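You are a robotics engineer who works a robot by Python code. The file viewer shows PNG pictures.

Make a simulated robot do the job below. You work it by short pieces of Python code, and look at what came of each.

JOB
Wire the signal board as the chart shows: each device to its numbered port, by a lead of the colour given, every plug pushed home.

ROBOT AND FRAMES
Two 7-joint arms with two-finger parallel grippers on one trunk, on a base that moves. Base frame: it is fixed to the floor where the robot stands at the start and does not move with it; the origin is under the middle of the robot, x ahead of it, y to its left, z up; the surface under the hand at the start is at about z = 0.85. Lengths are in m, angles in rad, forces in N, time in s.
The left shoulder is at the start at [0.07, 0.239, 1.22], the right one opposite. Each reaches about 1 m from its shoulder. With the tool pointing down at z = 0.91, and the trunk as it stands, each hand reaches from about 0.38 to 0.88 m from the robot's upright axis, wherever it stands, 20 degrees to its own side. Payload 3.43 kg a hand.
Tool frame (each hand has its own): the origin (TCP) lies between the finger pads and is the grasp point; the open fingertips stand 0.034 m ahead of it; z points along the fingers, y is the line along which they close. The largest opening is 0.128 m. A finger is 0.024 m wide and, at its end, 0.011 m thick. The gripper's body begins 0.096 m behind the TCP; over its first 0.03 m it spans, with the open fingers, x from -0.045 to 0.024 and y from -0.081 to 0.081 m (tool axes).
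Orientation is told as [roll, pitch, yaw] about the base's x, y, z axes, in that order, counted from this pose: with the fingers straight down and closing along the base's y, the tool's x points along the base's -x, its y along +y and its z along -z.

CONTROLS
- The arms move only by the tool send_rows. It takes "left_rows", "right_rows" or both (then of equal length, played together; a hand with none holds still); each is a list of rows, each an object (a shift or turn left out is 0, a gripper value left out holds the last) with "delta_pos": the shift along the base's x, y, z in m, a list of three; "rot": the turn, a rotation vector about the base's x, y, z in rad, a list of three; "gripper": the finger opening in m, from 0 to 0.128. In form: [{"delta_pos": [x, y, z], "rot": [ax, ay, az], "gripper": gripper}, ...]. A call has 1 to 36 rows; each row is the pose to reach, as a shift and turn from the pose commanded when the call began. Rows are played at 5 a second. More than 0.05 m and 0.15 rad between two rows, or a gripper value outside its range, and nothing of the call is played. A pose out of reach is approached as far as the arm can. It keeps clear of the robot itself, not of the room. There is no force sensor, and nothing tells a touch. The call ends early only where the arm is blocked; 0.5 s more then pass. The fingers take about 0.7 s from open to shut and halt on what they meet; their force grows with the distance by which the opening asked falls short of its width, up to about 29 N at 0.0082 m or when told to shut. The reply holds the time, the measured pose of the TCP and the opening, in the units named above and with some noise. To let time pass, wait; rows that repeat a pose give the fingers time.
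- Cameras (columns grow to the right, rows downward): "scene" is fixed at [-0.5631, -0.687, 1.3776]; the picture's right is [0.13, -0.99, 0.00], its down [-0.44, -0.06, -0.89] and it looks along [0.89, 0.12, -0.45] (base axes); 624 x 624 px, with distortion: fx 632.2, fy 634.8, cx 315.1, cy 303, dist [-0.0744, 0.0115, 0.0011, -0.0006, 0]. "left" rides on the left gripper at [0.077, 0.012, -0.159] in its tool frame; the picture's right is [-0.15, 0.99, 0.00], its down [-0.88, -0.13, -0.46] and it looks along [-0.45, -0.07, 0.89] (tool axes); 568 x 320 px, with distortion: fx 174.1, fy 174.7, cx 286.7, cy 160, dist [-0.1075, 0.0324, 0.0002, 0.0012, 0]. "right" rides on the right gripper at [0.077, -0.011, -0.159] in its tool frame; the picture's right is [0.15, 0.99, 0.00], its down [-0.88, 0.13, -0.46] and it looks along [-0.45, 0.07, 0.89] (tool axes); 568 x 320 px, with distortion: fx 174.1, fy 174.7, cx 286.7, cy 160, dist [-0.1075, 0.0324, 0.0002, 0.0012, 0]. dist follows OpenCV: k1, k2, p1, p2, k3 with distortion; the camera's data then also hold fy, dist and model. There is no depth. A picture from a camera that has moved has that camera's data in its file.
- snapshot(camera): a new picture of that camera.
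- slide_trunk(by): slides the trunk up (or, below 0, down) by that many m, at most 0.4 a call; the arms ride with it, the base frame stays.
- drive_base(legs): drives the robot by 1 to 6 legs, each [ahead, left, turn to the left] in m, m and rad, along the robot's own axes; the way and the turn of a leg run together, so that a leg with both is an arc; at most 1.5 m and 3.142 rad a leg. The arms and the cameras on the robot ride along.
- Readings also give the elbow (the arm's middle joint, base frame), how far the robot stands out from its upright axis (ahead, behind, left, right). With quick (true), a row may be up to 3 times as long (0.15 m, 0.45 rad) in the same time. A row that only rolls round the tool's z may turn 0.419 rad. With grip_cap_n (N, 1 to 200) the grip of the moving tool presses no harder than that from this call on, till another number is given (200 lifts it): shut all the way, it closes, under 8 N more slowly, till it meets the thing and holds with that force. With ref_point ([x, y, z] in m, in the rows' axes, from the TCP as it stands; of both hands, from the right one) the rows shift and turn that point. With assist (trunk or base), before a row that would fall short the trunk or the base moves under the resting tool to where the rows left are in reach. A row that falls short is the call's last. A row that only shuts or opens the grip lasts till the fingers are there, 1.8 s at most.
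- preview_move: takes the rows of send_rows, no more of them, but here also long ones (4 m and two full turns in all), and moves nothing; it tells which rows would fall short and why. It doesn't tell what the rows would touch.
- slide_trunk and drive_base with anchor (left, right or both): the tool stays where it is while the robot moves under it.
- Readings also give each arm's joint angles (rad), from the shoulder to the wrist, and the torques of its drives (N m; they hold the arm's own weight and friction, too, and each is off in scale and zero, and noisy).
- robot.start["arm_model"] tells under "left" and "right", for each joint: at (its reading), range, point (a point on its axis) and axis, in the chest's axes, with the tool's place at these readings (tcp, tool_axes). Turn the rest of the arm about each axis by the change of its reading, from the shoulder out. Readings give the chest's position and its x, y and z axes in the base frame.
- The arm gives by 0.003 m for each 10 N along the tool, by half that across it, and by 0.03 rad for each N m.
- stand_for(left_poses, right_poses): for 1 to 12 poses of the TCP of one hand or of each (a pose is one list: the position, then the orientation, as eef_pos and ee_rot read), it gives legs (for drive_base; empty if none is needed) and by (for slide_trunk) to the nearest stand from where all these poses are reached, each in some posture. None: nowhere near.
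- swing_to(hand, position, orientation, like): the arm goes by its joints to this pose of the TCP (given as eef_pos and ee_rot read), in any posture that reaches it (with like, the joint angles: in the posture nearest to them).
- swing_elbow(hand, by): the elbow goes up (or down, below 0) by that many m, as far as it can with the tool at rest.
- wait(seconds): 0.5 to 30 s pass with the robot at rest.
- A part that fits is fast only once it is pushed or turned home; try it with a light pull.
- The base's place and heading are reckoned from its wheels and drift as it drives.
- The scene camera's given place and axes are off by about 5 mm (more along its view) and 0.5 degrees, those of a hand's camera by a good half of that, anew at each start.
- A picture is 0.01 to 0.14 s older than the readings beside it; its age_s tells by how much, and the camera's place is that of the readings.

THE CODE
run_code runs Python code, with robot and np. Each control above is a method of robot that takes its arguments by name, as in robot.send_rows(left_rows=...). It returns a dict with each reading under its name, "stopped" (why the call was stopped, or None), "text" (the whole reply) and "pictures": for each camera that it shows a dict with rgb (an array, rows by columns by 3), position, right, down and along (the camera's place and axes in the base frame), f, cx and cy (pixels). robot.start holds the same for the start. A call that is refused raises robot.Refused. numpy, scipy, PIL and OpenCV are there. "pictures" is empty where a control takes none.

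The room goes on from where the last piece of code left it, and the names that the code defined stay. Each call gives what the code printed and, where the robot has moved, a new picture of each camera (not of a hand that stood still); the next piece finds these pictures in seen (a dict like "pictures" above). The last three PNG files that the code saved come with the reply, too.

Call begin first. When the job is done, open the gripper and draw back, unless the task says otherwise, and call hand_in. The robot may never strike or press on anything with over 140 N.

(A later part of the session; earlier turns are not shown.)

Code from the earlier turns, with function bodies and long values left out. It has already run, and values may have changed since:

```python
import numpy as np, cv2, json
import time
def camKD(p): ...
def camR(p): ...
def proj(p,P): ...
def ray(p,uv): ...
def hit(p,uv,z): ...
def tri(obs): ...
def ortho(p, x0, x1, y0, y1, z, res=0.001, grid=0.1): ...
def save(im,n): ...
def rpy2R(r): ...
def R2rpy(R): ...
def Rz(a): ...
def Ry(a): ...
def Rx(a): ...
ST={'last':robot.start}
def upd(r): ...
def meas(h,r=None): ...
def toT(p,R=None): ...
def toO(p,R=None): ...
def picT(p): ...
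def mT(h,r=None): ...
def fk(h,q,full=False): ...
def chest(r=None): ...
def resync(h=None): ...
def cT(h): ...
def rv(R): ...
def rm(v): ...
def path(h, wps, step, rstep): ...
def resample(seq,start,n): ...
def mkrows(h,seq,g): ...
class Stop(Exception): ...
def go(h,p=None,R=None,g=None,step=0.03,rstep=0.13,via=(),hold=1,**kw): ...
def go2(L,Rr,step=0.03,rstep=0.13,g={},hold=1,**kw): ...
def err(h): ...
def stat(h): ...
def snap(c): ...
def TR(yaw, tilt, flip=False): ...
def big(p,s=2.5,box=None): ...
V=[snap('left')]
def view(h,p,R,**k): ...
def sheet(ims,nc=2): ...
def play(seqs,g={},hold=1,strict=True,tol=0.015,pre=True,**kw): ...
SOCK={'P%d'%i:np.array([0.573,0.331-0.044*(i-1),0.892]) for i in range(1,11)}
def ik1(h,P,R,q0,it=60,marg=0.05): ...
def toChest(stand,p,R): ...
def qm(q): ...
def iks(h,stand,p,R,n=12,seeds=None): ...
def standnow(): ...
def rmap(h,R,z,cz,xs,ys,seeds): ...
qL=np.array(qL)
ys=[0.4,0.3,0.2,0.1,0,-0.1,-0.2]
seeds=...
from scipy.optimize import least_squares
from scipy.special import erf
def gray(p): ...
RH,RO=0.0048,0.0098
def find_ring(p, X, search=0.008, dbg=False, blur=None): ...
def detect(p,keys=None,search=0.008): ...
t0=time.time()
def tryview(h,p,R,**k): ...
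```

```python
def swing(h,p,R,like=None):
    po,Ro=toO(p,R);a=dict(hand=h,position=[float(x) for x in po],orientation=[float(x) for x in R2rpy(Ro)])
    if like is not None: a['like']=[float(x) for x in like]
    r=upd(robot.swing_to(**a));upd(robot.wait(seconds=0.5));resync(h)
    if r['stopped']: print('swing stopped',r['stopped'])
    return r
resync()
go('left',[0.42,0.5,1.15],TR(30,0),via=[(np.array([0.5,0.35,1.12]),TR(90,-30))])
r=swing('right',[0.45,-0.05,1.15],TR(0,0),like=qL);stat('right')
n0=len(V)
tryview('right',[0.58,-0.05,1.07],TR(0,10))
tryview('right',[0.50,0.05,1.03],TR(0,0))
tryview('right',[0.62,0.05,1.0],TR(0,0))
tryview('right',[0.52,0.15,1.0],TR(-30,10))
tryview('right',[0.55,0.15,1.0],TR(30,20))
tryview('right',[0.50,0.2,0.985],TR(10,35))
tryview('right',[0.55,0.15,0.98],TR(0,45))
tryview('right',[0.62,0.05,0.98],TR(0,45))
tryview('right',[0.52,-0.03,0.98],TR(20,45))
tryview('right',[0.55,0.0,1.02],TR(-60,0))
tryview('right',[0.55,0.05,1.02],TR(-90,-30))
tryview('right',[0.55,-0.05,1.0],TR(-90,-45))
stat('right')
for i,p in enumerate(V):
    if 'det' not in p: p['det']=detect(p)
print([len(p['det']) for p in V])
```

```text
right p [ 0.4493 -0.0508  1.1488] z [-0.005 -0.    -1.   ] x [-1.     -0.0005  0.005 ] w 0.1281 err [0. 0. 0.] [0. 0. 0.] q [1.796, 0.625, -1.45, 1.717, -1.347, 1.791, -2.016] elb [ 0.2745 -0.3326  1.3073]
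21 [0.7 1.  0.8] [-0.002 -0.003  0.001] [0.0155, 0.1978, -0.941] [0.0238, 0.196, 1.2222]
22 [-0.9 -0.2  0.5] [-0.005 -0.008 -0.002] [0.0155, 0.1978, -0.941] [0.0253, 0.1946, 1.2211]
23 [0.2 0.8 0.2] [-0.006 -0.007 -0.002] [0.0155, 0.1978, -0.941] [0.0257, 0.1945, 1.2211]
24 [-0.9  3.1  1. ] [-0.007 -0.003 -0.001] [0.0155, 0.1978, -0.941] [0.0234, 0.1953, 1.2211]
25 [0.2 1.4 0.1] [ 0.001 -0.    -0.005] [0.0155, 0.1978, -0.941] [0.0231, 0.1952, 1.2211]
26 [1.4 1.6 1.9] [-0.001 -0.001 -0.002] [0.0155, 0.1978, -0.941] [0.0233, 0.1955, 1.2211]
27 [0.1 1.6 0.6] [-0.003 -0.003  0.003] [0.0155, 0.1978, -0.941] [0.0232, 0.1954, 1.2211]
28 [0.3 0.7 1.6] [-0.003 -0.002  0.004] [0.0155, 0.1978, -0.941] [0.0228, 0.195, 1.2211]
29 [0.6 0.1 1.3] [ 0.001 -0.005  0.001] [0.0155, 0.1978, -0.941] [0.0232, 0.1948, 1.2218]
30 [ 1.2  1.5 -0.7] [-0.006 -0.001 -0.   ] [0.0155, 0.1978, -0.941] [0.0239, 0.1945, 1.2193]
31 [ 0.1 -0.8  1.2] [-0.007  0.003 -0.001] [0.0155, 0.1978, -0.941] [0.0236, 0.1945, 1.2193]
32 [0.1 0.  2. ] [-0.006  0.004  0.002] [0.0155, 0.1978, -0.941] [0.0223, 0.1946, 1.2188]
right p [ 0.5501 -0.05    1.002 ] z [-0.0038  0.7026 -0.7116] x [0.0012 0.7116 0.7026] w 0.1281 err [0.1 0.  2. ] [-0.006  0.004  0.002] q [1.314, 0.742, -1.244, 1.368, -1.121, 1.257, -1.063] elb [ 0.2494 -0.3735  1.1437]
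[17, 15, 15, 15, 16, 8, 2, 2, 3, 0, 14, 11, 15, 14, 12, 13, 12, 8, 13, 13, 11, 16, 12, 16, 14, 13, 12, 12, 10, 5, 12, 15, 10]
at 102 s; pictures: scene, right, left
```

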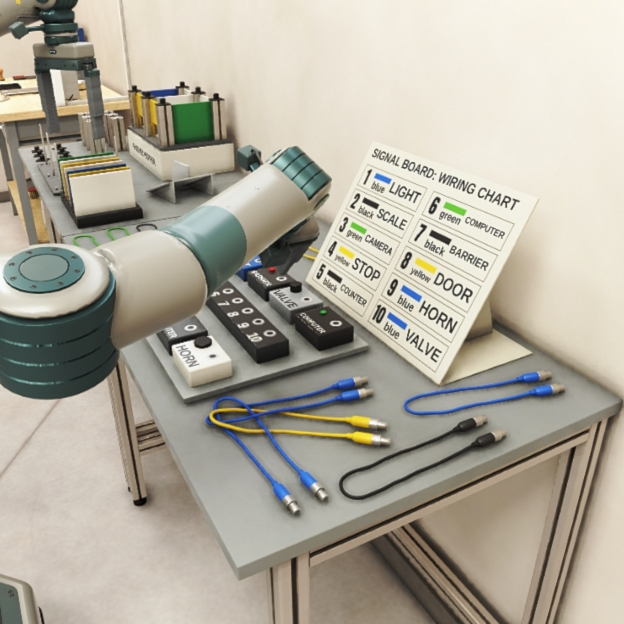

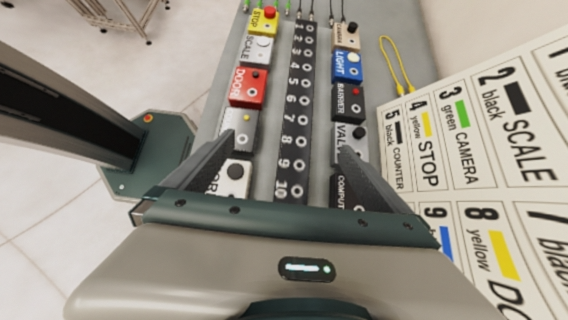

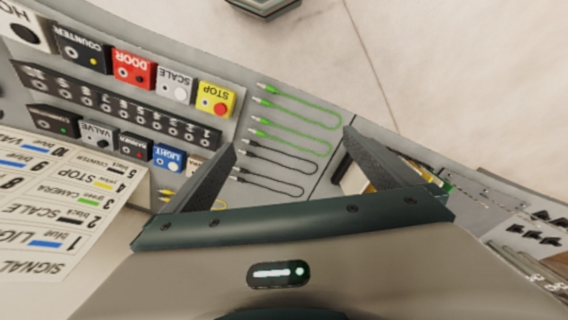

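```python
HE={'left':np.zeros(6),'right':np.zeros(6)}
def corr(p,he,dv=None):
    # he: camera-frame correction (rot, shift); dv: world correction about the TCP (rot, shift)
    q=dict(p);Rw=camR(p).T;pos=np.asarray(p['position'])+Rw@he[3:];Rw=Rw@rm(he[:3])
    if dv is not None:
        c=p['tool'][0] if 'tool' in p else pos;D=rm(dv[:3]);pos=c+D@(pos-c)+dv[3:];Rw=D@Rw
    q['position']=pos;q['right'],q['down'],q['along']=Rw.T;return q
keys=list(SOCK);VV=[p for p in V if len(p['det'])>=3]
def unpack(x): return {'left':x[:6],'right':x[6:12]},x[12:72].reshape(20,3),x[72:].reshape(-1,6)
def resid(x,sp=0.0006,sr=0.002,split=False):
    he,S,dv=unpack(x);R=[]
    for p,d in zip(VV,dv):
        q=corr(p,he[p['cam']],d);idx=[keys.index(k) for k in p['det']]
        R.append((proj(q,S[idx])-np.array([v['uv'] for v in p['det'].values()])).ravel()/0.12)
    if split: return R
    return np.concatenate(R+[(dv/np.r_[[sr]*3,[sp]*3]).ravel(),x[:12]/np.tile([.01]*3+[.005]*3,2)])
x0=np.r_[np.zeros(12),np.array([SOCK[k] for k in keys]).ravel(),np.zeros(6*len(VV))]
t0=time.time();o=least_squares(resid,x0,loss='soft_l1',x_scale=1e-3,max_nfev=25);print(time.time()-t0)
he,S,dv=unpack(o.x);print(he)
for k,s in zip(keys,S): print(k,s)
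R=resid(o.x,split=True);print('rms px',np.concatenate(R).std()*0.12)
print('view dev rot mrad',dv[:,:3].std(0)*1e3,'mm',dv[:,3:].std(0)*1e3)
print(np.round(dv*1e3,1))
C=np.linalg.inv(o.jac.T@o.jac);print('sd',np.sqrt(np.diag(C))[:15]*1e3)
```

```text
39.676231145858765
{'left': array([-0.0021, -0.0015,  0.0006, -0.0011,  0.0012,  0.0012]), 'right': array([ 0.0025,  0.0054,  0.0049, -0.0022,  0.    , -0.0045])}
P1 [0.5787 0.329  0.8917]
P2 [0.5786 0.2848 0.8917]
P3 [0.5785 0.2407 0.8916]
P4 [0.5784 0.1966 0.8916]
P5 [0.5783 0.1525 0.8916]
P6 [0.5782 0.1084 0.8916]
P7 [0.578  0.0644 0.8916]
P8 [0.5779 0.0203 0.8916]
P9 [ 0.5777 -0.0237  0.8916]
P10 [ 0.5776 -0.0678  0.8916]
STOP [0.4756 0.3112 0.8918]
CAMERA [0.6859 0.3105 0.8918]
SCALE [0.4754 0.2111 0.8918]
LIGHT [0.6855 0.2102 0.8918]
DOOR [0.4751 0.1109 0.8916]
BARRIER [0.6852 0.11   0.8917]
COUNTER [0.4747 0.0107 0.8915]
VALVE [0.685  0.0099 0.8917]
HORN [ 0.4746 -0.0893  0.8918]
COMPUTER [ 0.6846 -0.0902  0.8916]
rms px 0.039589367003308916
view dev rot mrad [1.1237 0.623  1.0252] mm [0.4849 0.4534 0.5976]
[[-0.5 -0.7 -0.8  1.   0.2  0.2]
 [ 0.3 -1.3 -0.1  1.  -0.1  0.1]
 [-1.1  0.8 -1.   0.8 -0.5 -0.7]
 [ 0.4 -0.1  0.2 -0.5  0.3 -0.3]
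 [ 0.1  0.3  1.6 -0.5 -1.  -0.2]
 [-0.1  0.3  1.  -0.2 -0.5 -0.5]
 [ 0.5  0.2 -1.5 -0.4  0.1 -0.1]
 [ 0.2  0.7  0.8  0.1 -0.2  1. ]
 [ 0.7 -0.   0.5  0.   0.4  0.1]
 [ 1.6  1.1 -0.7 -0.2  0.3  0.7]
 [-2.3 -1.   0.7  0.4 -0.1 -0.1]
 [-2.7  0.3 -1.1 -0.5  0.3 -1.3]
 [-0.4 -0.  -1.4 -0.1 -0.1 -0. ]
 [ 0.7  0.1 -0.2  0.2 -0.7  0. ]
 [-0.  -0.3  1.  -0.1 -0.5 -0.5]
 [-0.4  0.4 -0.2 -0.5  0.2  0.6]
 [-1.2 -1.4  0.3  0.   0.7  0.4]
 [-0.4  0.8 -0.3 -0.6  0.  -1. ]
 [ 0.6  0.7  2.3 -0.1  0.9 -0.5]
 [ 0.1  0.3  0.1 -0.3 -0.4 -0.3]
 [-0.2 -0.9 -0.8  0.7 -0.4  0.1]
 [ 1.5 -0.3  1.  -1.   1.   0.2]
 [ 0.2 -0.3 -1.8  0.9 -0.  -0.1]
 [ 1.1 -0.8 -0.8 -0.1  0.2  1.4]
 [ 0.3 -0.5  0.2  0.1 -0.1  0.5]
 [-0.7 -0.3 -2.3  0.1 -0.2 -1.2]
 [ 0.2 -0.1  0.4  0.2  0.1  0.6]
 [-1.1 -0.1  0.7 -0.  -0.4  0.4]
 [ 3.3  0.5  1.   0.4  0.5 -0.2]
 [ 1.2 -0.5 -0.3  0.2  0.2  0.5]]
sd [1.0261 0.8437 0.9637 0.3322 0.3685 0.4393 1.188  0.956  1.0544 0.3611 0.4344 0.4681 0.3216 0.3424 0.3899]
at 102 s; pictures: none, as the robot has not moved
```

```python
HE={k:v.copy() for k,v in he.items()}
for k,s in zip(keys,S): SOCK[k]=np.r_[s[:2],0.8917]
VC=[corr(p,HE[p['cam']],d) for p,d in zip(VV,dv)]
ids=[i for i,p in enumerate(V) if len(p['det'])>=3];VC=dict(zip(ids,VC))
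def snap(c):
    r=robot.snapshot(camera=c);p=picT(r['pictures'][c]);p['cam']=c
    if c!='scene':
        p['tool']=mT(c);p['w']=ST['last'][c+'_width'];p=corr(p,HE[c])
    return p
def pnp(p,search=0.005,keys=None,sp=0.001,sr=0.002,quiet=False):
    det=detect(p,keys,search)
    if len(det)<2: 
        if not quiet: print('pnp: only',len(det))
        q=dict(p);q['dv']=np.zeros(6);q['det']=det;return q
    Sx=np.array([SOCK[k] for k in det]);U=np.array([d['uv'] for d in det.values()])
    f=lambda d: np.r_[((proj(corr(p,np.zeros(6),d),Sx)-U)/0.08).ravel(),d/np.r_[[sr]*3,[sp]*3]]
    o=least_squares(f,np.zeros(6),loss='soft_l1',x_scale=1e-3)
    q=corr(p,np.zeros(6),o.x);q['dv']=o.x;q['det']=det
    if 'tool' in p: q['tool']=(p['tool'][0]+o.x[3:],rm(o.x[:3])@p['tool'][1])
    if not quiet: print('pnp',p['cam'],len(det),'rms %.2f'%(o.fun[:-6].std()*0.08),'dv',np.round(o.x*1e3,1))
    return q
ims=[ortho(VC[i],0.44,0.56,0.38,0.48,0.8575,0.0002,0.01) for i in (5,16,17,1)]
save(sheet(ims,2),'a.png')
for i in (5,16,17,1): print(VC[i]['position'])
```

```text
[0.4041 0.3317 1.0541]
[0.4733 0.2185 1.034 ]
[0.3843 0.2972 1.0293]
[0.5821 0.3133 1.1489]
at 102 s; pictures: a.png
```

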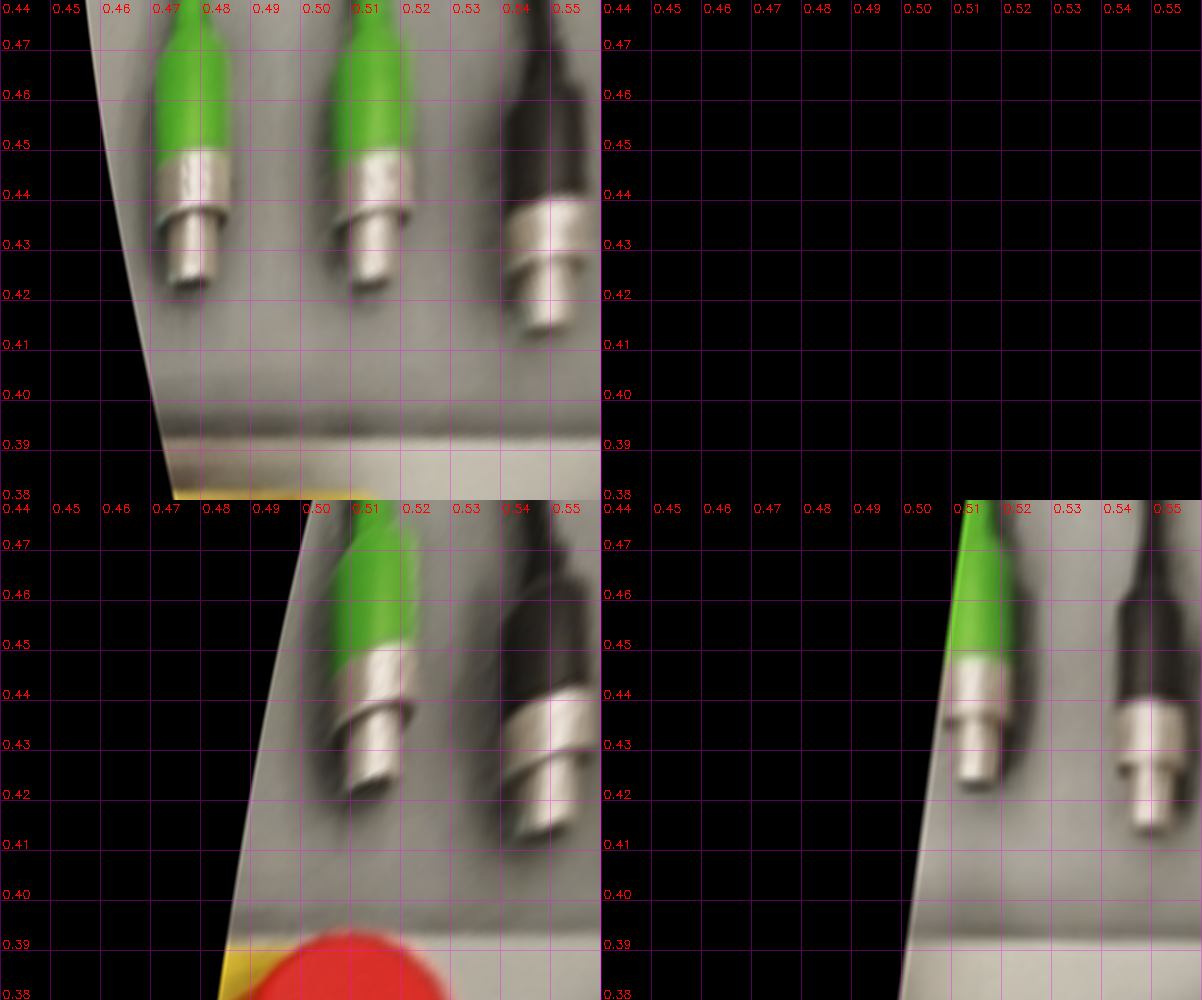

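```python
# refine the scene camera from the sockets
S0=picT(robot.start['pictures']['scene']);S0['cam']='scene'
S0=pnp(S0,search=0.012,sp=0.005,sr=0.01);print(list(S0['det']))
def px(a,s=2.5): return (np.array(a,float)+.5)/s-.5
for nm,a in dict(rackL=(195,570),rackR=(357,545),chartBL=(765,700),chartBR=(1100,960),tabFR=(597,1420),tabBR=(1553,1000),boardFR=(465,1008),boardBR=(922,872),seamF=(160,592),seamB=(712,499),standR=(1332,883),jig=(438,508)).items():
    print(nm,hit(S0,px(a),0.8505))
def hitv(p,uv,ax,val):
    d=ray(p,uv);o=p['position'];return o+d*(val-o[ax])/d[ax]
vr=hit(S0,px((195,570)),0.8505)[1]
print('card tops',hitv(S0,px((178,445)),1,vr+0.03),hitv(S0,px((331,424)),1,vr+0.03))
vc=hit(S0,px((1100,960)),0.8505)[1];print('chart top',hitv(S0,px((1346,497)),1,vc))
vc=hit(S0,px((765,700)),0.8505)[1];print('chart top',hitv(S0,px((935,352)),1,vc))
for k,a in dict(STOP=(340,626),CAMERA=(580,580),HORN=(507,852),VALVE=(738,711),DOOR=(412,722),SCALE=(374,679),LIGHT=(628,629)).items():
    print(k,hitv(S0,px(a),1,SOCK[k][1]+0.04))
go('right',[0.40,-0.2,1.12],TR(-30,0),via=[(np.array([0.5,-0.1,1.1]),TR(-90,-30))])
pl=pnp(snap('left'));pr=pnp(snap('right'))
def orthoR(p,u0,u1,v0,v1,z=0.8575,res=0.001,grid=0.05):
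    # as the robot sees it: up=+u, left=+v
    us=np.arange(u1,u0,-res);vs=np.arange(v1,v0,-res);U,W=np.meshgrid(us,vs,indexing='ij')
    uv=proj(p,np.stack([U,W,np.full_like(U,z)],-1)).astype(np.float32)
    im=cv2.remap(p['rgb'],uv[...,0],uv[...,1],cv2.INTER_CUBIC)
    if grid:
        ov=im.copy();tx=[]
        for v in np.arange(np.ceil(v0/grid)*grid,v1,grid):
            c=int(round((v1-v)/res));cv2.line(ov,(c,0),(c,im.shape[0]),(255,0,255),1);tx.append(('%.2f'%v,(c+2,11)))
        for u in np.arange(np.ceil(u0/grid)*grid,u1,grid):
            r=int(round((u1-u)/res));cv2.line(ov,(0,r),(im.shape[1],r),(255,0,255),1);tx.append(('%.2f'%u,(2,r-2)))
        im=cv2.addWeighted(im,0.75,ov,0.25,0)
        for t,o in tx: cv2.putText(im,t,o,0,0.38,(255,0,0),1)
    return im
save(np.hstack([orthoR(pl,0.33,0.95,0.15,0.9),orthoR(S0,0.33,0.95,-0.47,-0.05)]),'a.png')
```

```text
pnp: only 1
['HORN']
rackL [0.4058 0.7122 0.8505]
rackR [0.5674 0.707  0.8505]
chartBL [0.7584 0.1673 0.8505]
chartBR [ 0.7617 -0.2568  0.8505]
tabFR [ 0.3701 -0.4259  0.8505]
tabBR [ 0.9676 -0.4181  0.8505]
boardFR [ 0.4135 -0.1236  0.8505]
boardBR [ 0.7236 -0.1198  0.8505]
seamF [0.365  0.6648 0.8505]
seamB [0.9553 0.6701 0.8505]
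standR [ 0.9504 -0.2594  0.8505]
jig [0.6779 0.7867 0.8505]
card tops [0.4128 0.7422 0.9687] [0.5636 0.7422 0.9692]
chart top [ 0.909  -0.2568  1.114 ]
chart top [0.909  0.1673 1.1131]
STOP [0.468  0.3512 0.9054]
CAMERA [0.6755 0.3505 0.9079]
HORN [ 0.469  -0.0493  0.8995]
VALVE [0.6758 0.0499 0.907 ]
DOOR [0.469  0.1509 0.9031]
SCALE [0.4681 0.2511 0.8976]
LIGHT [0.6768 0.2502 0.898 ]
pnp left 4 rms 0.02 dv [-0.5  0.3 -0.9 -0.3  0.9  0. ]
pnp right 6 rms 0.02 dv [ 0.6 -1.1  0.1  1.1  1.9  0.1]
at 106 s; pictures: scene, right, a.png
```

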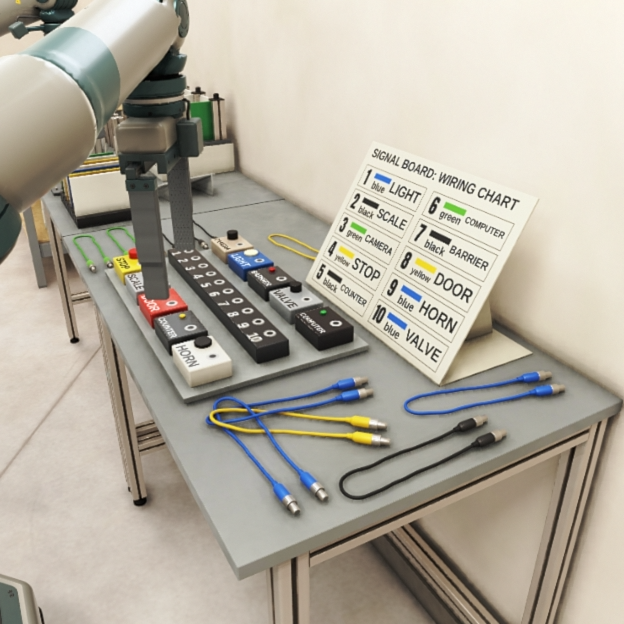

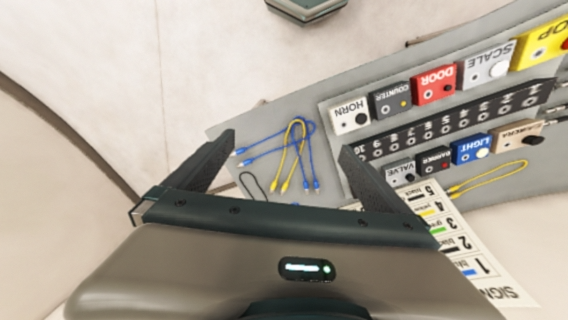

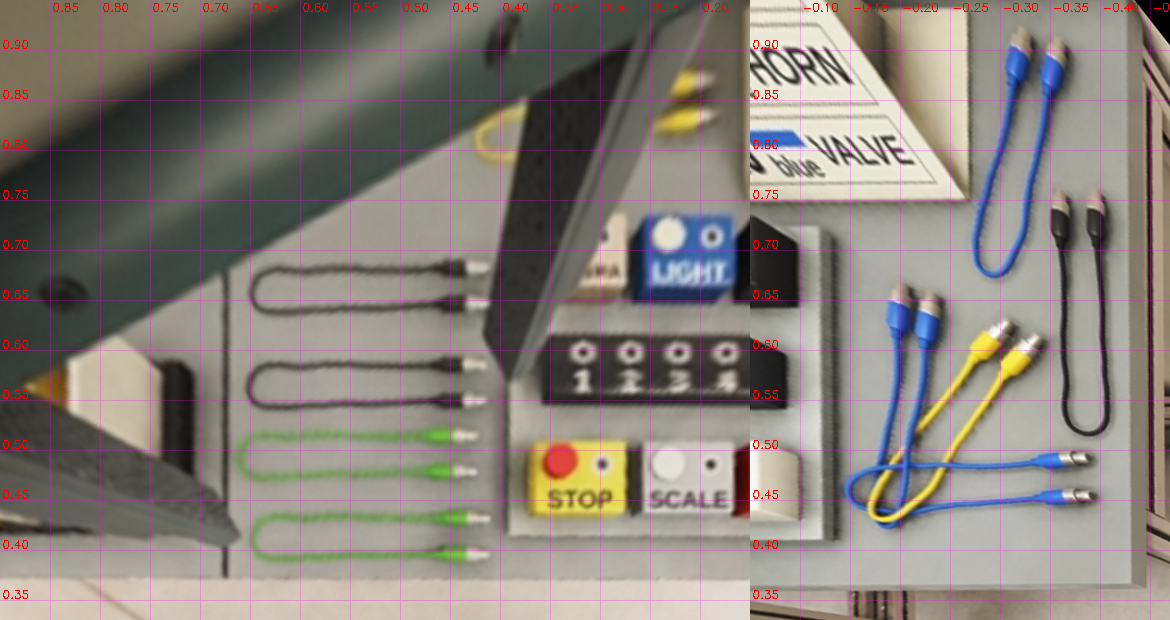

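```python
best=[]
for i,p in VC.items():
    for k,d in p['det'].items(): best.append((d['sv'][1],i,k))
best.sort(reverse=True);print(best[:8])
ims=[]
for s,i,k in best[:8]:
    X=SOCK[k];ims.append(orthoR(VC[i],X[0]-.015,X[0]+.015,X[1]-.015,X[1]+.015,X[2],0.0001,0)[:299,:299]);print(k,VC[i]['position']-X)
save(sheet(ims,4),'a.png')
BOX={'table':([0.365,-0.43,0.80],[0.97,1.9,0.8505]),'board':([0.41,-0.12,0.85],[0.73,0.39,0.91]),'rack':([0.40,0.71,0.85],[0.575,1.0,0.975]),
     'jig':([0.6,0.76,0.85],[0.82,0.92,0.95]),'dev':([0.70,0.95,0.85],[0.97,1.4,1.15]),'wall':([0.975,-2,0],[1.1,2,3])}
def dbox(P,b): return np.linalg.norm(np.maximum(np.maximum(np.array(b[0])-P,P-np.array(b[1])),0),axis=-1)
def dchart(P):
    a=np.array([0.756,0.85]);b=np.array([0.909,1.116]);w=P[...,[0,2]]-a;t=np.clip(w@(b-a)/((b-a)@(b-a)),0,1)
    d=np.linalg.norm(w-t[...,None]*(b-a),axis=-1);dv=np.maximum(np.maximum(-0.26-P[...,1],P[...,1]-0.17),0);return np.hypot(d,dv)
def handpts(p,R,w=0.03):
    L=[]
    for x in(-0.045,0.024):
        for y in np.linspace(-0.085,0.085,5):
            for z in(-0.096,-0.13): L.append([x,y,z,0.002])
    L+=[[0.08,0,-0.165,0.03],[0,0,-0.18,0.05],[0,0,-0.236,0.06]]
    L=np.array(L);return p+L[:,:3]@R.T,L[:,3]
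def armpts(h,q=None,ch=None):
    q=ST['last'][h+'_joint angles'] if q is None else q;cp,cR=ch or chest()
    P,RT,pts,ax=fk(h,q,True);pts=pts@cR.T+cp;P=cR@P+cp;RT=cR@RT
    S=[pts[3]];r=[0.085]
    for t in np.linspace(0,1,6): S.append(pts[4]+(pts[5]-pts[4])*t);r.append(0.058)
    for t in np.linspace(0.2,.8,3): S.append(pts[2]+(pts[3]-pts[2])*t);r.append(0.07)
    hp,hr=handpts(P,RT)
    return np.vstack([S,hp]),np.r_[r,hr]
def clear(h,q=None,ch=None,pts=None):
    P,r=pts or armpts(h,q,ch);o={k:float(np.min(dbox(P,b)-r)) for k,b in BOX.items()};o['chart']=float(np.min(dchart(P)-r))
    return {k:round(v,3) for k,v in o.items() if v<0.1}
print(clear('left'),clear('right'))
```

```text
[(np.float64(1.2137673543274146), 15, 'DOOR'), (np.float64(1.1794733304796394), 17, 'STOP'), (np.float64(1.115641354126557), 27, 'DOOR'), (np.float64(1.0204095097014316), 16, 'P4'), (np.float64(1.0170102772576861), 16, 'P3'), (np.float64(1.0015836892605765), 4, 'SCALE'), (np.float64(0.9944726257904689), 29, 'HORN'), (np.float64(0.9617665111056973), 15, 'SCALE')]
DOOR [-0.0918  0.0061  0.1358]
STOP [-0.0913 -0.0141  0.1376]
DOOR [-0.0955  0.0255  0.1473]
P4 [-0.1051  0.0219  0.1423]
P3 [-0.1052 -0.0222  0.1423]
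SCALE [-0.0218  0.0125  0.2127]
HORN [-0.1101 -0.0136  0.1462]
SCALE [-0.0921 -0.0941  0.1358]
{} {}
at 106 s; pictures: a.png
```

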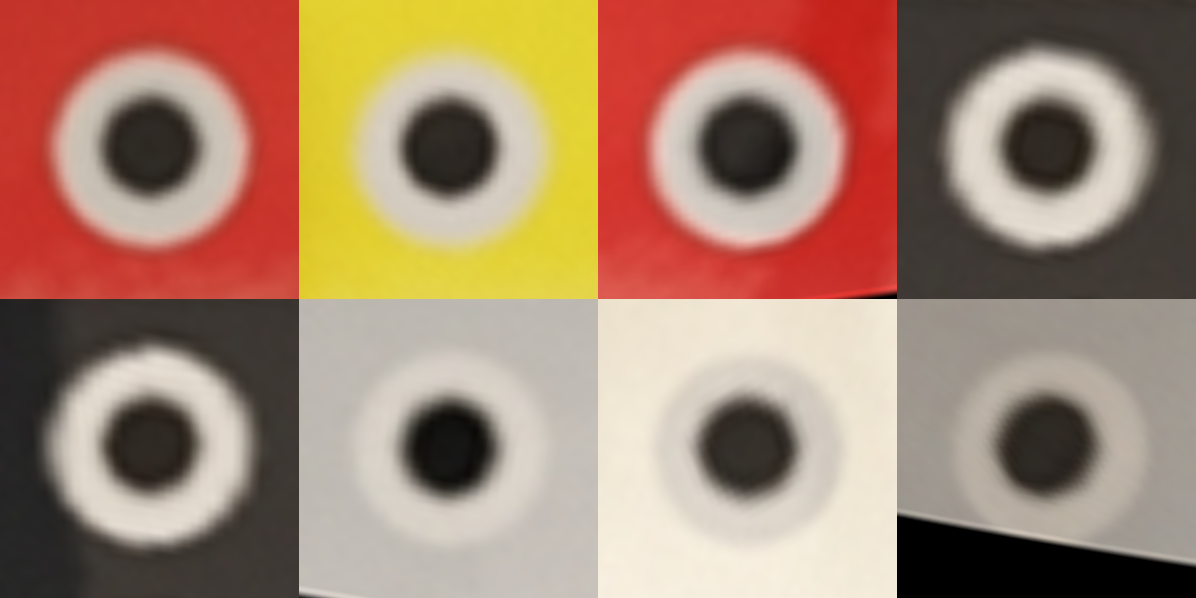

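```python
ZT=0.8505;ZA=0.8575
def pickpose(tip,hd,clr=0.001,s=0.036,tilt=45):
    R=TR(hd,tilt,True);d=np.array([np.cos(np.radians(hd)),np.sin(np.radians(hd)),0])
    A=np.array([tip[0],tip[1],ZT+clr])-s*d
    return A+0.012*R[:,0]-0.034*R[:,2],R
def pause(t=0.5): return upd(robot.wait(seconds=t))
def goa(h,p=None,R=None,n=2,tolp=0.0008,**k):
    c=cT(h);p=c[0] if p is None else np.asarray(p,float);R=c[1] if R is None else R
    go(h,p,R,**k)
    for i in range(n):
        resync(h);m=mT(h)
        if np.linalg.norm(m[0]-p)<tolp and np.linalg.norm(rv(m[1]@R.T))<0.005: break
        go(h,p,R)
    resync(h)
resync()
go('right',[0.25,-0.15,1.25],TR(0,0))
tip=np.array([0.5145,0.4235]);p,R=pickpose(tip,-90)
go('left',p+[0,-0.02,0.15],R,g=0.026,via=[(np.array([0.47,0.45,1.1]),TR(90,0))])
stat('left');print(clear('left'))
goa('left',p+[0,0.0,0.05],R);stat('left');print(clear('left'))
pl=pnp(snap('left'))
save(np.hstack([big(pl,3,(160,0,420,210)),orthoR(pl,0.455,0.581,0.38,0.5,res=0.0002,grid=0.01)[:630]]),'a.png')
```

```text
left p [0.5159 0.4533 1.0352] z [-0.0012 -0.7026 -0.7116] x [ 0.0069 -0.7116  0.7026] w 0.0265 err [ 1.4 -1.7  1.2] [0.006 0.006 0.004] q [1.393, 0.974, -1.332, 1.351, -0.953, 1.368, -1.257] elb [0.1857 0.7068 1.1862]
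{}
left p [0.5141 0.4759 0.9328] z [ 0.0029 -0.7075 -0.7067] x [ 0.0019 -0.7067  0.7075] w 0.0265 err [0. 0. 0.] [0. 0. 0.] q [1.225, 0.962, -1.323, 1.257, -0.965, 1.299, -1.44] elb [0.1815 0.7043 1.1413]
{'rack': 0.083}
pnp left 6 rms 0.04 dv [-2.2 -0.2  0.3 -1.2  0.3 -0. ]
at 114 s; pictures: scene, right, left, a.png
```

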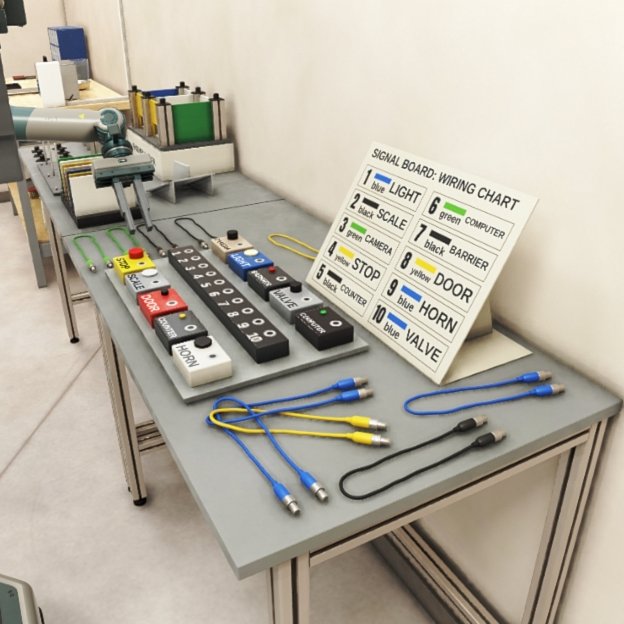

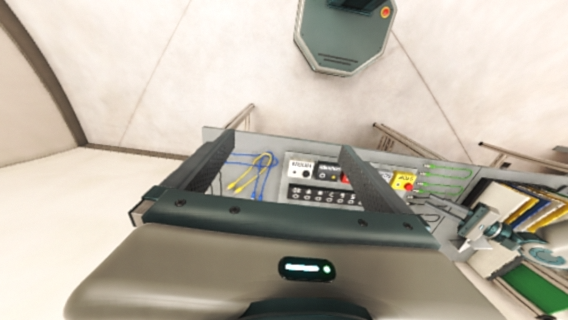

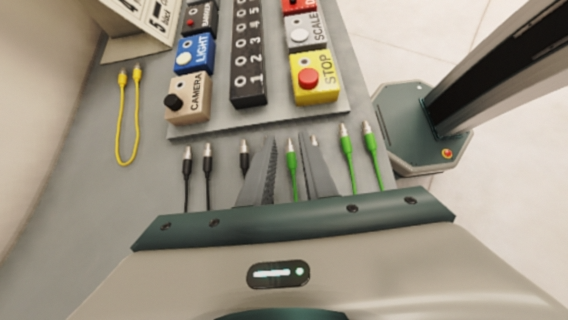

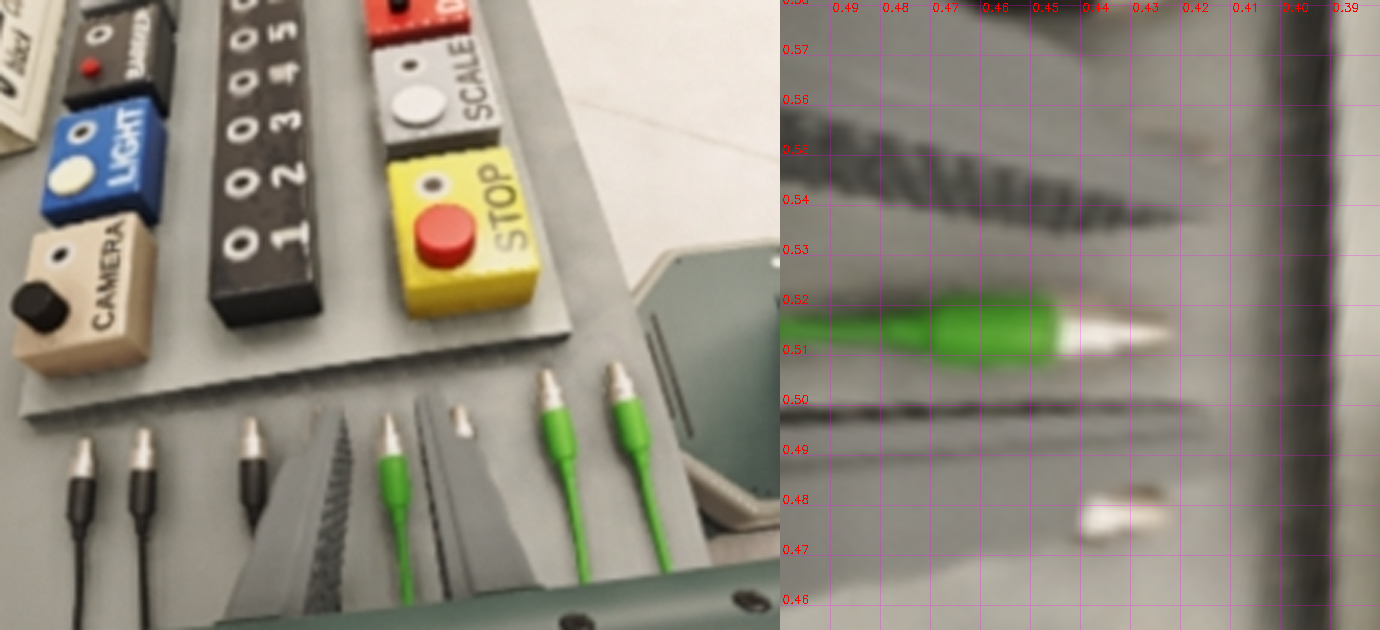

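```python
TW=1/np.array([1.2,1.2,0.8,0.8,0.15,0.12,0.12])
def tau(h,n=1):
    T=[ST['last'][h+'_joint torques']]
    for i in range(n-1): T.append(pause()[h+'_joint torques'])
    return np.mean(T,0)
def force(h,t0,t1=None,at=None):
    # force that the hand exerts on the world (T frame), from the change of the joint torques
    t1=tau(h) if t1 is None else t1;cp,cR=chest();P,RT,pts,ax=fk(h,ST['last'][h+'_joint angles'],True)
    at=np.array([0,0,0.034]) if at is None else at
    J=np.cross(ax,P+RT@at-pts)@cR.T
    return np.linalg.lstsq(J*TW[:,None],(t1-t0)*TW,rcond=None)[0]
def nudge(h,d,**k): return go(h,cT(h)[0]+np.asarray(d,float),**k)
p,R=pickpose([0.515,0.4235],-90,clr=0.006)
p=p-pl['dv'][3:]*[1,1,0]
goa('left',p,R,step=0.015);stat('left');print(clear('left'))
nudge('left',[0,0,-0.001]);t0=tau('left',2)
for i in range(9):
    nudge('left',[0,0,-0.001]);m,Rm=mT('left');A=m+Rm@[-0.012,0,0.034];F=force('left',t0,tau('left',2))
    print(i,'cornerA z %.4f'%A[2],*err('left'),np.round(F,1),np.round(tau('left')-t0,1))
    if F[2]<-5 or err('left')[0][2]>2: break
```

```text
left p [0.517  0.4733 0.8894] z [ 0.0016 -0.7075 -0.7067] x [ 0.0026 -0.7067  0.7075] w 0.0265 err [0. 0. 0.] [0. 0. 0.] q [1.161, 0.923, -1.321, 1.194, -0.97, 1.271, -1.506] elb [0.1869 0.6943 1.1191]
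{'table': 0.074, 'rack': 0.047}
0 cornerA z 0.8552 [-1.   0.3  0.2] [-0.     0.    -0.001] [-0.1 -0.1 -0.1] [ 0.4  0.1 -0.   0.6 -0.1  0.  -0.1]
1 cornerA z 0.8535 [-0.3 -1.3 -0.6] [-0.     0.    -0.001] [-0.1  0.4 -0.2] [ 0.3 -0.5  0.2  0.2 -0.2  0.  -0. ]
2 cornerA z 0.8526 [ 0.4  0.4 -0.5] [-0.     0.    -0.001] [-0.2 -0.1 -0. ] [ 0.5  0.2 -0.1  0.3 -0.1 -0.  -0.1]
3 cornerA z 0.8512 [ 0.2 -0.5 -0.6] [-0.     0.    -0.001] [-0.  -0.2 -0.5] [-0.2 -0.1 -0.3  0.4 -0.1  0.1 -0.1]
4 cornerA z 0.8513 [ 0.1 -0.5  0.3] [-0.     0.    -0.001] [-0.   0.8  0.6] [ 0.4 -0.1  1.  -0.1 -0.1  0.1 -0.1]
5 cornerA z 0.8497 [-0.4 -0.4 -0.2] [ 0.    -0.001 -0.   ] [ 0.   0.  -1.2] [-1.3  0.1 -0.9  0.3 -0.3  0.  -0. ]
6 cornerA z 0.8497 [-0.3 -0.4  0.8] [-0.     0.    -0.001] [ 0.8 -0.6 -3. ] [-1.3 -1.2 -0.6 -0.  -0.6 -0.3 -0.1]
7 cornerA z 0.8497 [-0.3 -0.4  1.7] [-0.005 -0.001 -0.002] [ 1.8 -1.  -6. ] [-3.3 -1.1 -1.8 -1.2 -1.1 -0.6 -0.1]
at 126 s; pictures: scene, left
```

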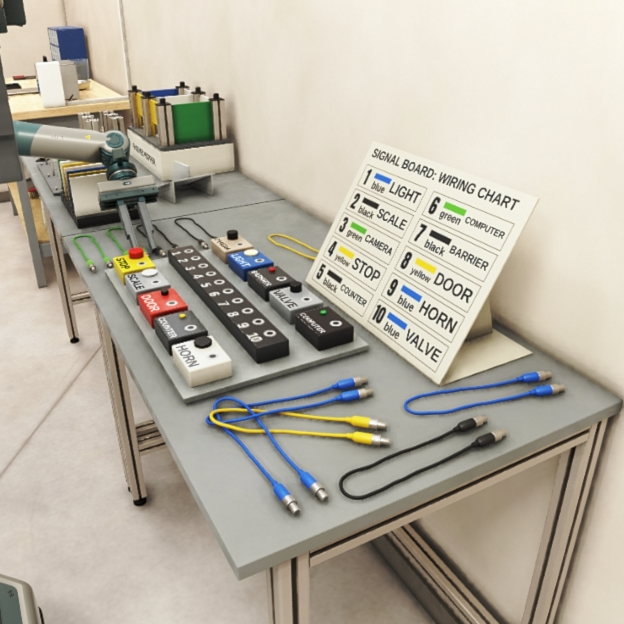

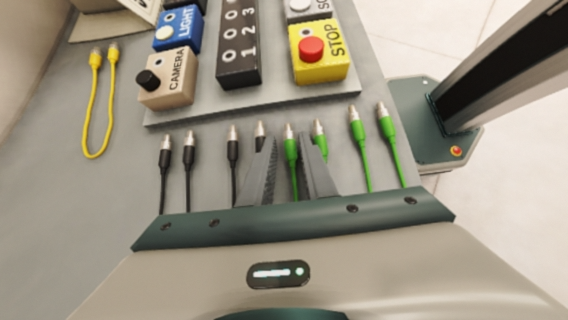

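```python
ZT=0.850;ZA=0.857
nudge('left',[0,0,0.0027]);m,Rm=mT('left');print(m+Rm@[-0.012,0,0.034],force('left',t0))
a=snap('left')
go('left',g=0.016,hold=2);go('left',g=0.0,hold=2);print(ST['last']['left_width'],force('left',t0));G0=mT('left')
b=snap('left')
nudge('left',[0,0,0.03],step=0.01);pause();print(ST['last']['left_width'])
c=snap('left')
save(np.hstack([big(x,5,(245,105,335,205)) for x in(a,b,c)]),'a.png')
```

```text
[0.5169 0.4573 0.8497] [ 1.7455  0.9113 -2.1355]
0.0125 [-0.6151  0.1409 -0.2532]
0.0125
at 130 s; pictures: scene, left, a.png
```

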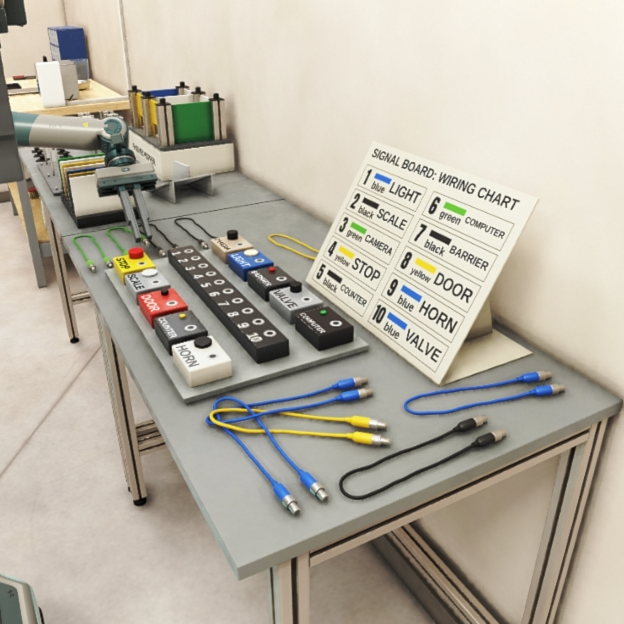

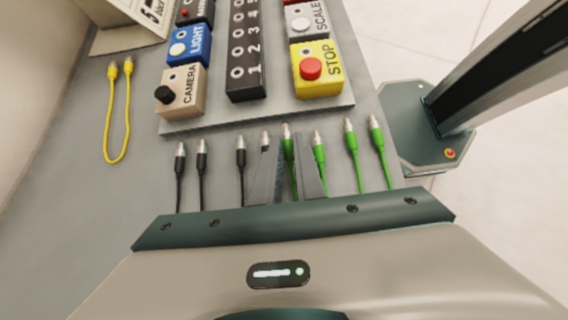

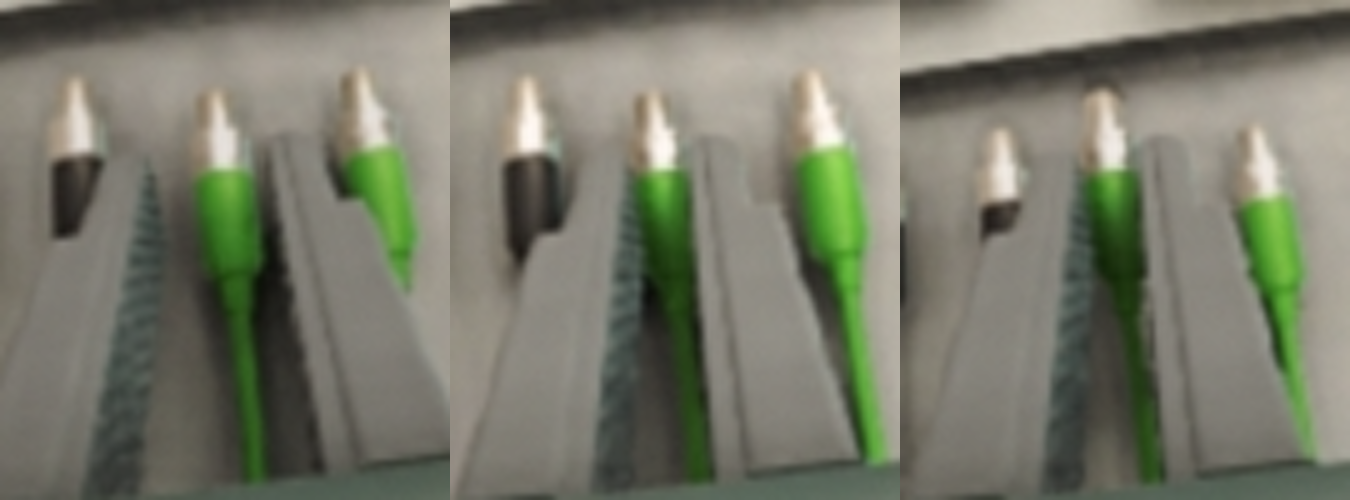

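```python
go('left',[0.52,0.44,0.98],TR(60,-10),step=0.015,rstep=0.08,via=[(cT('left')[0]+[0,0,0.03],cT('left')[1])])
s1=snap('scene')
go('left',[0.555,0.34,0.985],TR(0,45),step=0.015,rstep=0.08);pause();stat('left')
s2=snap('scene');pl=pnp(snap('left'))
save(np.hstack([big(s1,3,(50,100,290,320)),big(s2,3,(50,100,290,320))]),'a.png')
save(np.hstack([big(c,5,(245,105,335,205)),big(pl,5,(245,105,335,205))]),'b.png')
```

```text
left p [0.5556 0.3389 0.9848] z [ 0.7061  0.0014 -0.7081] x [-0.7081  0.0046 -0.7061] w 0.0125 err [ 0.6 -1.1 -0.2] [ 0.004  0.001 -0.002] q [1.548, 0.766, -1.742, 2.018, -2.463, 1.241, -1.679] elb [0.2528 0.6461 1.213 ]
pnp left 7 rms 0.06 dv [-1.5 -2.7  0.6  0.7 -0.1 -0.7]
at 139 s; pictures: scene, left, a.png, b.png
```

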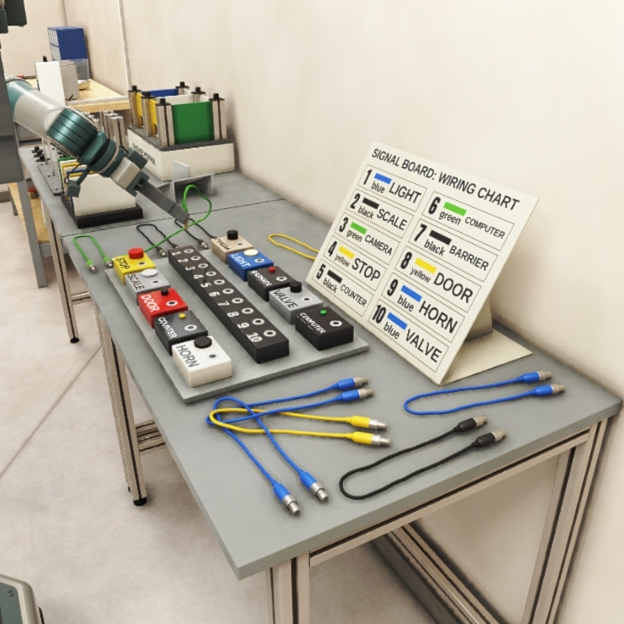

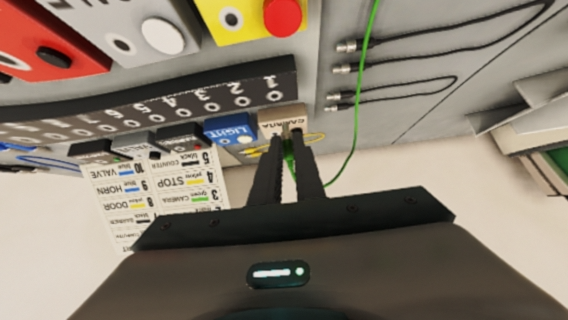

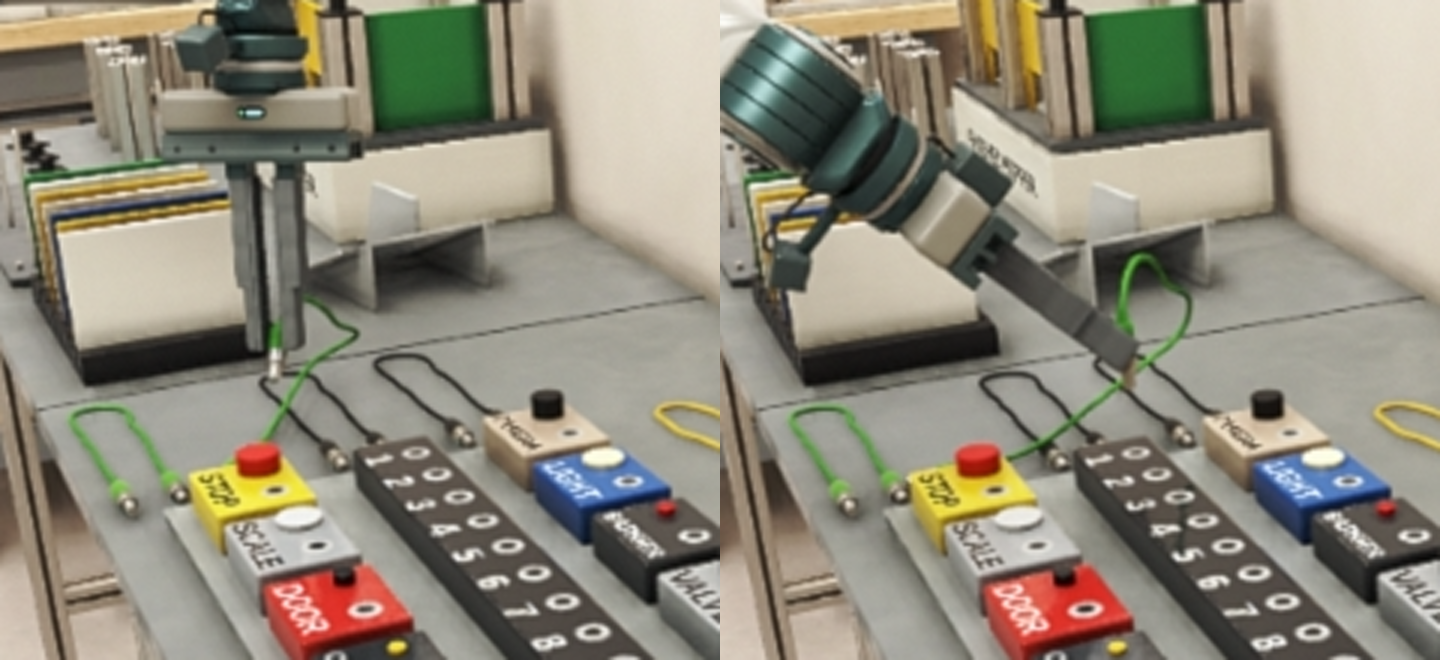

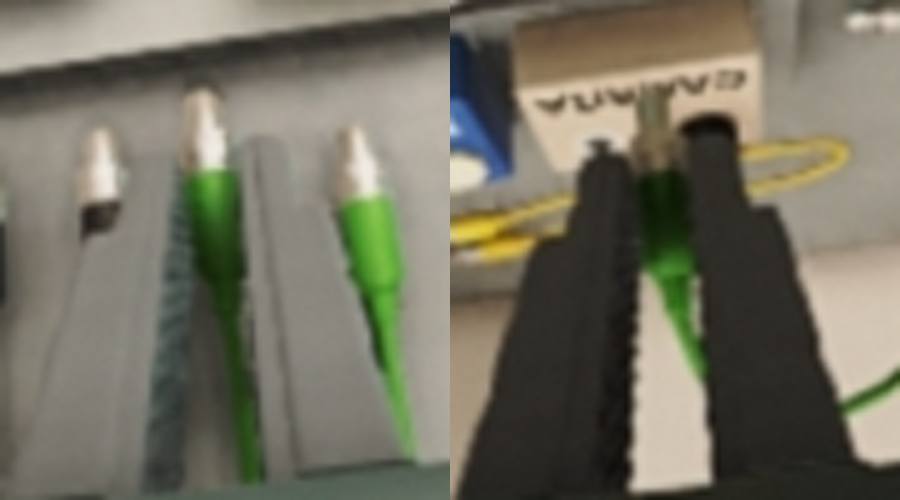

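```python
PARTS=[(0,0.012,0.0045),(0.012,0.024,0.007),(0.024,0.046,0.0068),(0.046,0.058,0.0035)]
def basis(d):
    a=np.cross(d,[0.3,0.5,0.81]);a/=np.linalg.norm(a);return a,np.cross(d,a)
def circ(tip,d,s,r,n=32):
    a,b=basis(d);t=np.linspace(0,2*np.pi,n,endpoint=False)
    return tip-s*d+r*(np.cos(t)[:,None]*a+np.sin(t)[:,None]*b)
def crop(p,X,half=(22,28),s=8,plugs=(),pts=(),gam=1.0):
    c=proj(p,X);x0=int(round(c[0]))-half[0];y0=int(round(c[1]))-half[1]
    im=np.pad(p['rgb'],((200,200),(200,200),(0,0)))[y0+200:y0+200+2*half[1],x0+200:x0+200+2*half[0]]
    if gam!=1: im=(255*(im/255.)**gam).astype(np.uint8)
    im=cv2.resize(im,None,fx=s,fy=s,interpolation=cv2.INTER_CUBIC)
    T=lambda uv:np.round(((uv-[x0,y0]+.5)*s-.5)*16).astype(np.int32)
    for tip,d in plugs:
        for s0,s1,r in PARTS[:3]:
            h=cv2.convexHull(T(proj(p,np.vstack([circ(tip,d,s0,r),circ(tip,d,s1,r)]))))
            cv2.polylines(im,[h],True,(255,0,255),1,cv2.LINE_AA,4)
    for Q in pts:
        cv2.polylines(im,[T(proj(p,circ(Q,np.array([0,0,1.]),0,0.005)))],True,(0,255,255),1,cv2.LINE_AA,4)
    return im
S2=np.sqrt(.5);DT=np.array([S2,0,S2]);NT=np.array([S2,0,-S2]);AT=np.array([-0.012,0,0.034])
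def inhand(s=0.036,n=0.007,y=0,pit=0): return AT+n*NT+s*(DT*np.cos(pit)+NT*np.sin(pit))+[0,y,0],DT*np.cos(pit)+NT*np.sin(pit)
def world(tool,ih): return tool[0]+tool[1]@ih[0],tool[1]@ih[1]
go('right',[0.45,0.0,1.12],TR(40,40),g=0.0)
go('right',[0.585,0.25,1.01],TR(65,45),step=0.02);pause();stat('right');print(clear('right'))
pr=pnp(snap('right'));pl=pnp(snap('left'));s2=snap('scene')
W=world(pl['tool'],inhand(0.0345));print(W)
save(np.vstack([np.hstack([crop(x,W[0]-0.02*W[1],plugs=pg,gam=0.7) for x in(pl,pr,s2)]) for pg in ([],[W])]),'a.png')
```

```text
Traceback (most recent call last):
  File "code22", line 25, in <module>
    go('right',[0.585,0.25,1.01],TR(65,45),step=0.02);pause();stat('right');print(clear('right'))
    ~~^^^^^^^^^^^^^^^^^^^^^^^^^^^^^^^^^^^^^^^^^^^^^^^
  File "code5", line 60, in go
    return play({h:path(h,list(via)+[(p,R)],step,rstep)},{h:g},hold,**kw)
  File "code8", line 17, in play
    if 'fall short' in pv['text']: raise Stop('PREVIEW (rows %d..%d of %d) '%(i,j,n)+pv['text'])
                                   ^^^^^^^^^^^^^^^^^^^^^^^^^^^^^^^^^^^^^^^^^^^^^^^^^^^^^^^^^^^^^
Stop: PREVIEW (rows 0..17 of 17) right hand would fall short: row 15, 16, 17 (row 15: joint 7 at its end (1 is at the shoulder); short by 0.008 m and 0.017 rad; another posture of the arm reaches the last pose; with assist the robot looks for a place from which the rows are in reach)
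at 144 s; pictures: scene, right
```

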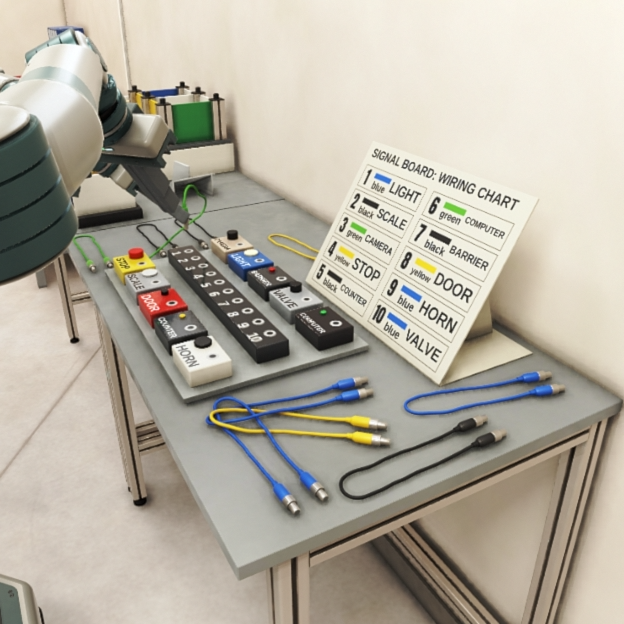

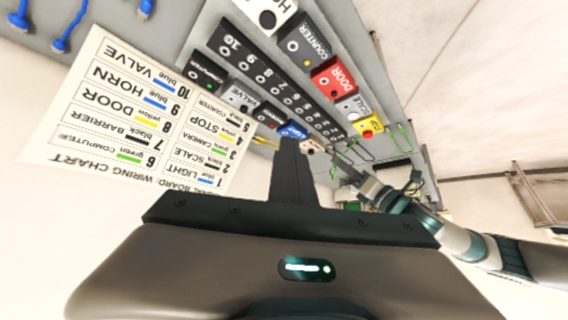

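```python
go('right',[0.65,0.205,0.99],TR(40,45),step=0.02,via=[(np.array([0.6,0.12,1.04]),TR(40,45))]);pause();stat('right');print(clear('right'))
pr=pnp(snap('right'));pl=pnp(snap('left'))
W=world(pl['tool'],inhand(0.0345));print(W,pr['position'])
save(np.vstack([np.hstack([crop(x,W[0]-0.02*W[1],plugs=pg,gam=0.7) for x in(pl,pr,s2)]) for pg in ([],[W])]),'a.png')
```

```text
right p [0.6517 0.2055 0.9925] z [ 0.5372  0.4539 -0.7109] x [-0.5431 -0.4588 -0.7033] w 0.0001 err [1.7 0.5 2.5] [-0.003  0.004  0.003] q [1.457, 0.265, -1.543, 1.374, -2.063, 0.845, -2.587] elb [ 0.3377 -0.1905  1.1735]
{}
pnp right 8 rms 0.14 dv [ 0.6 -0.4 -1.3  0.9  1.3  0. ]
pnp left 7 rms 0.04 dv [-0.1 -2.8 -0.2 -0.5 -0.5  0.3]
(array([0.5809, 0.3402, 0.9354]), array([ 0.0035,  0.0034, -1.    ])) [0.5308 0.0844 1.0511]
at 153 s; pictures: scene, right, a.png
```

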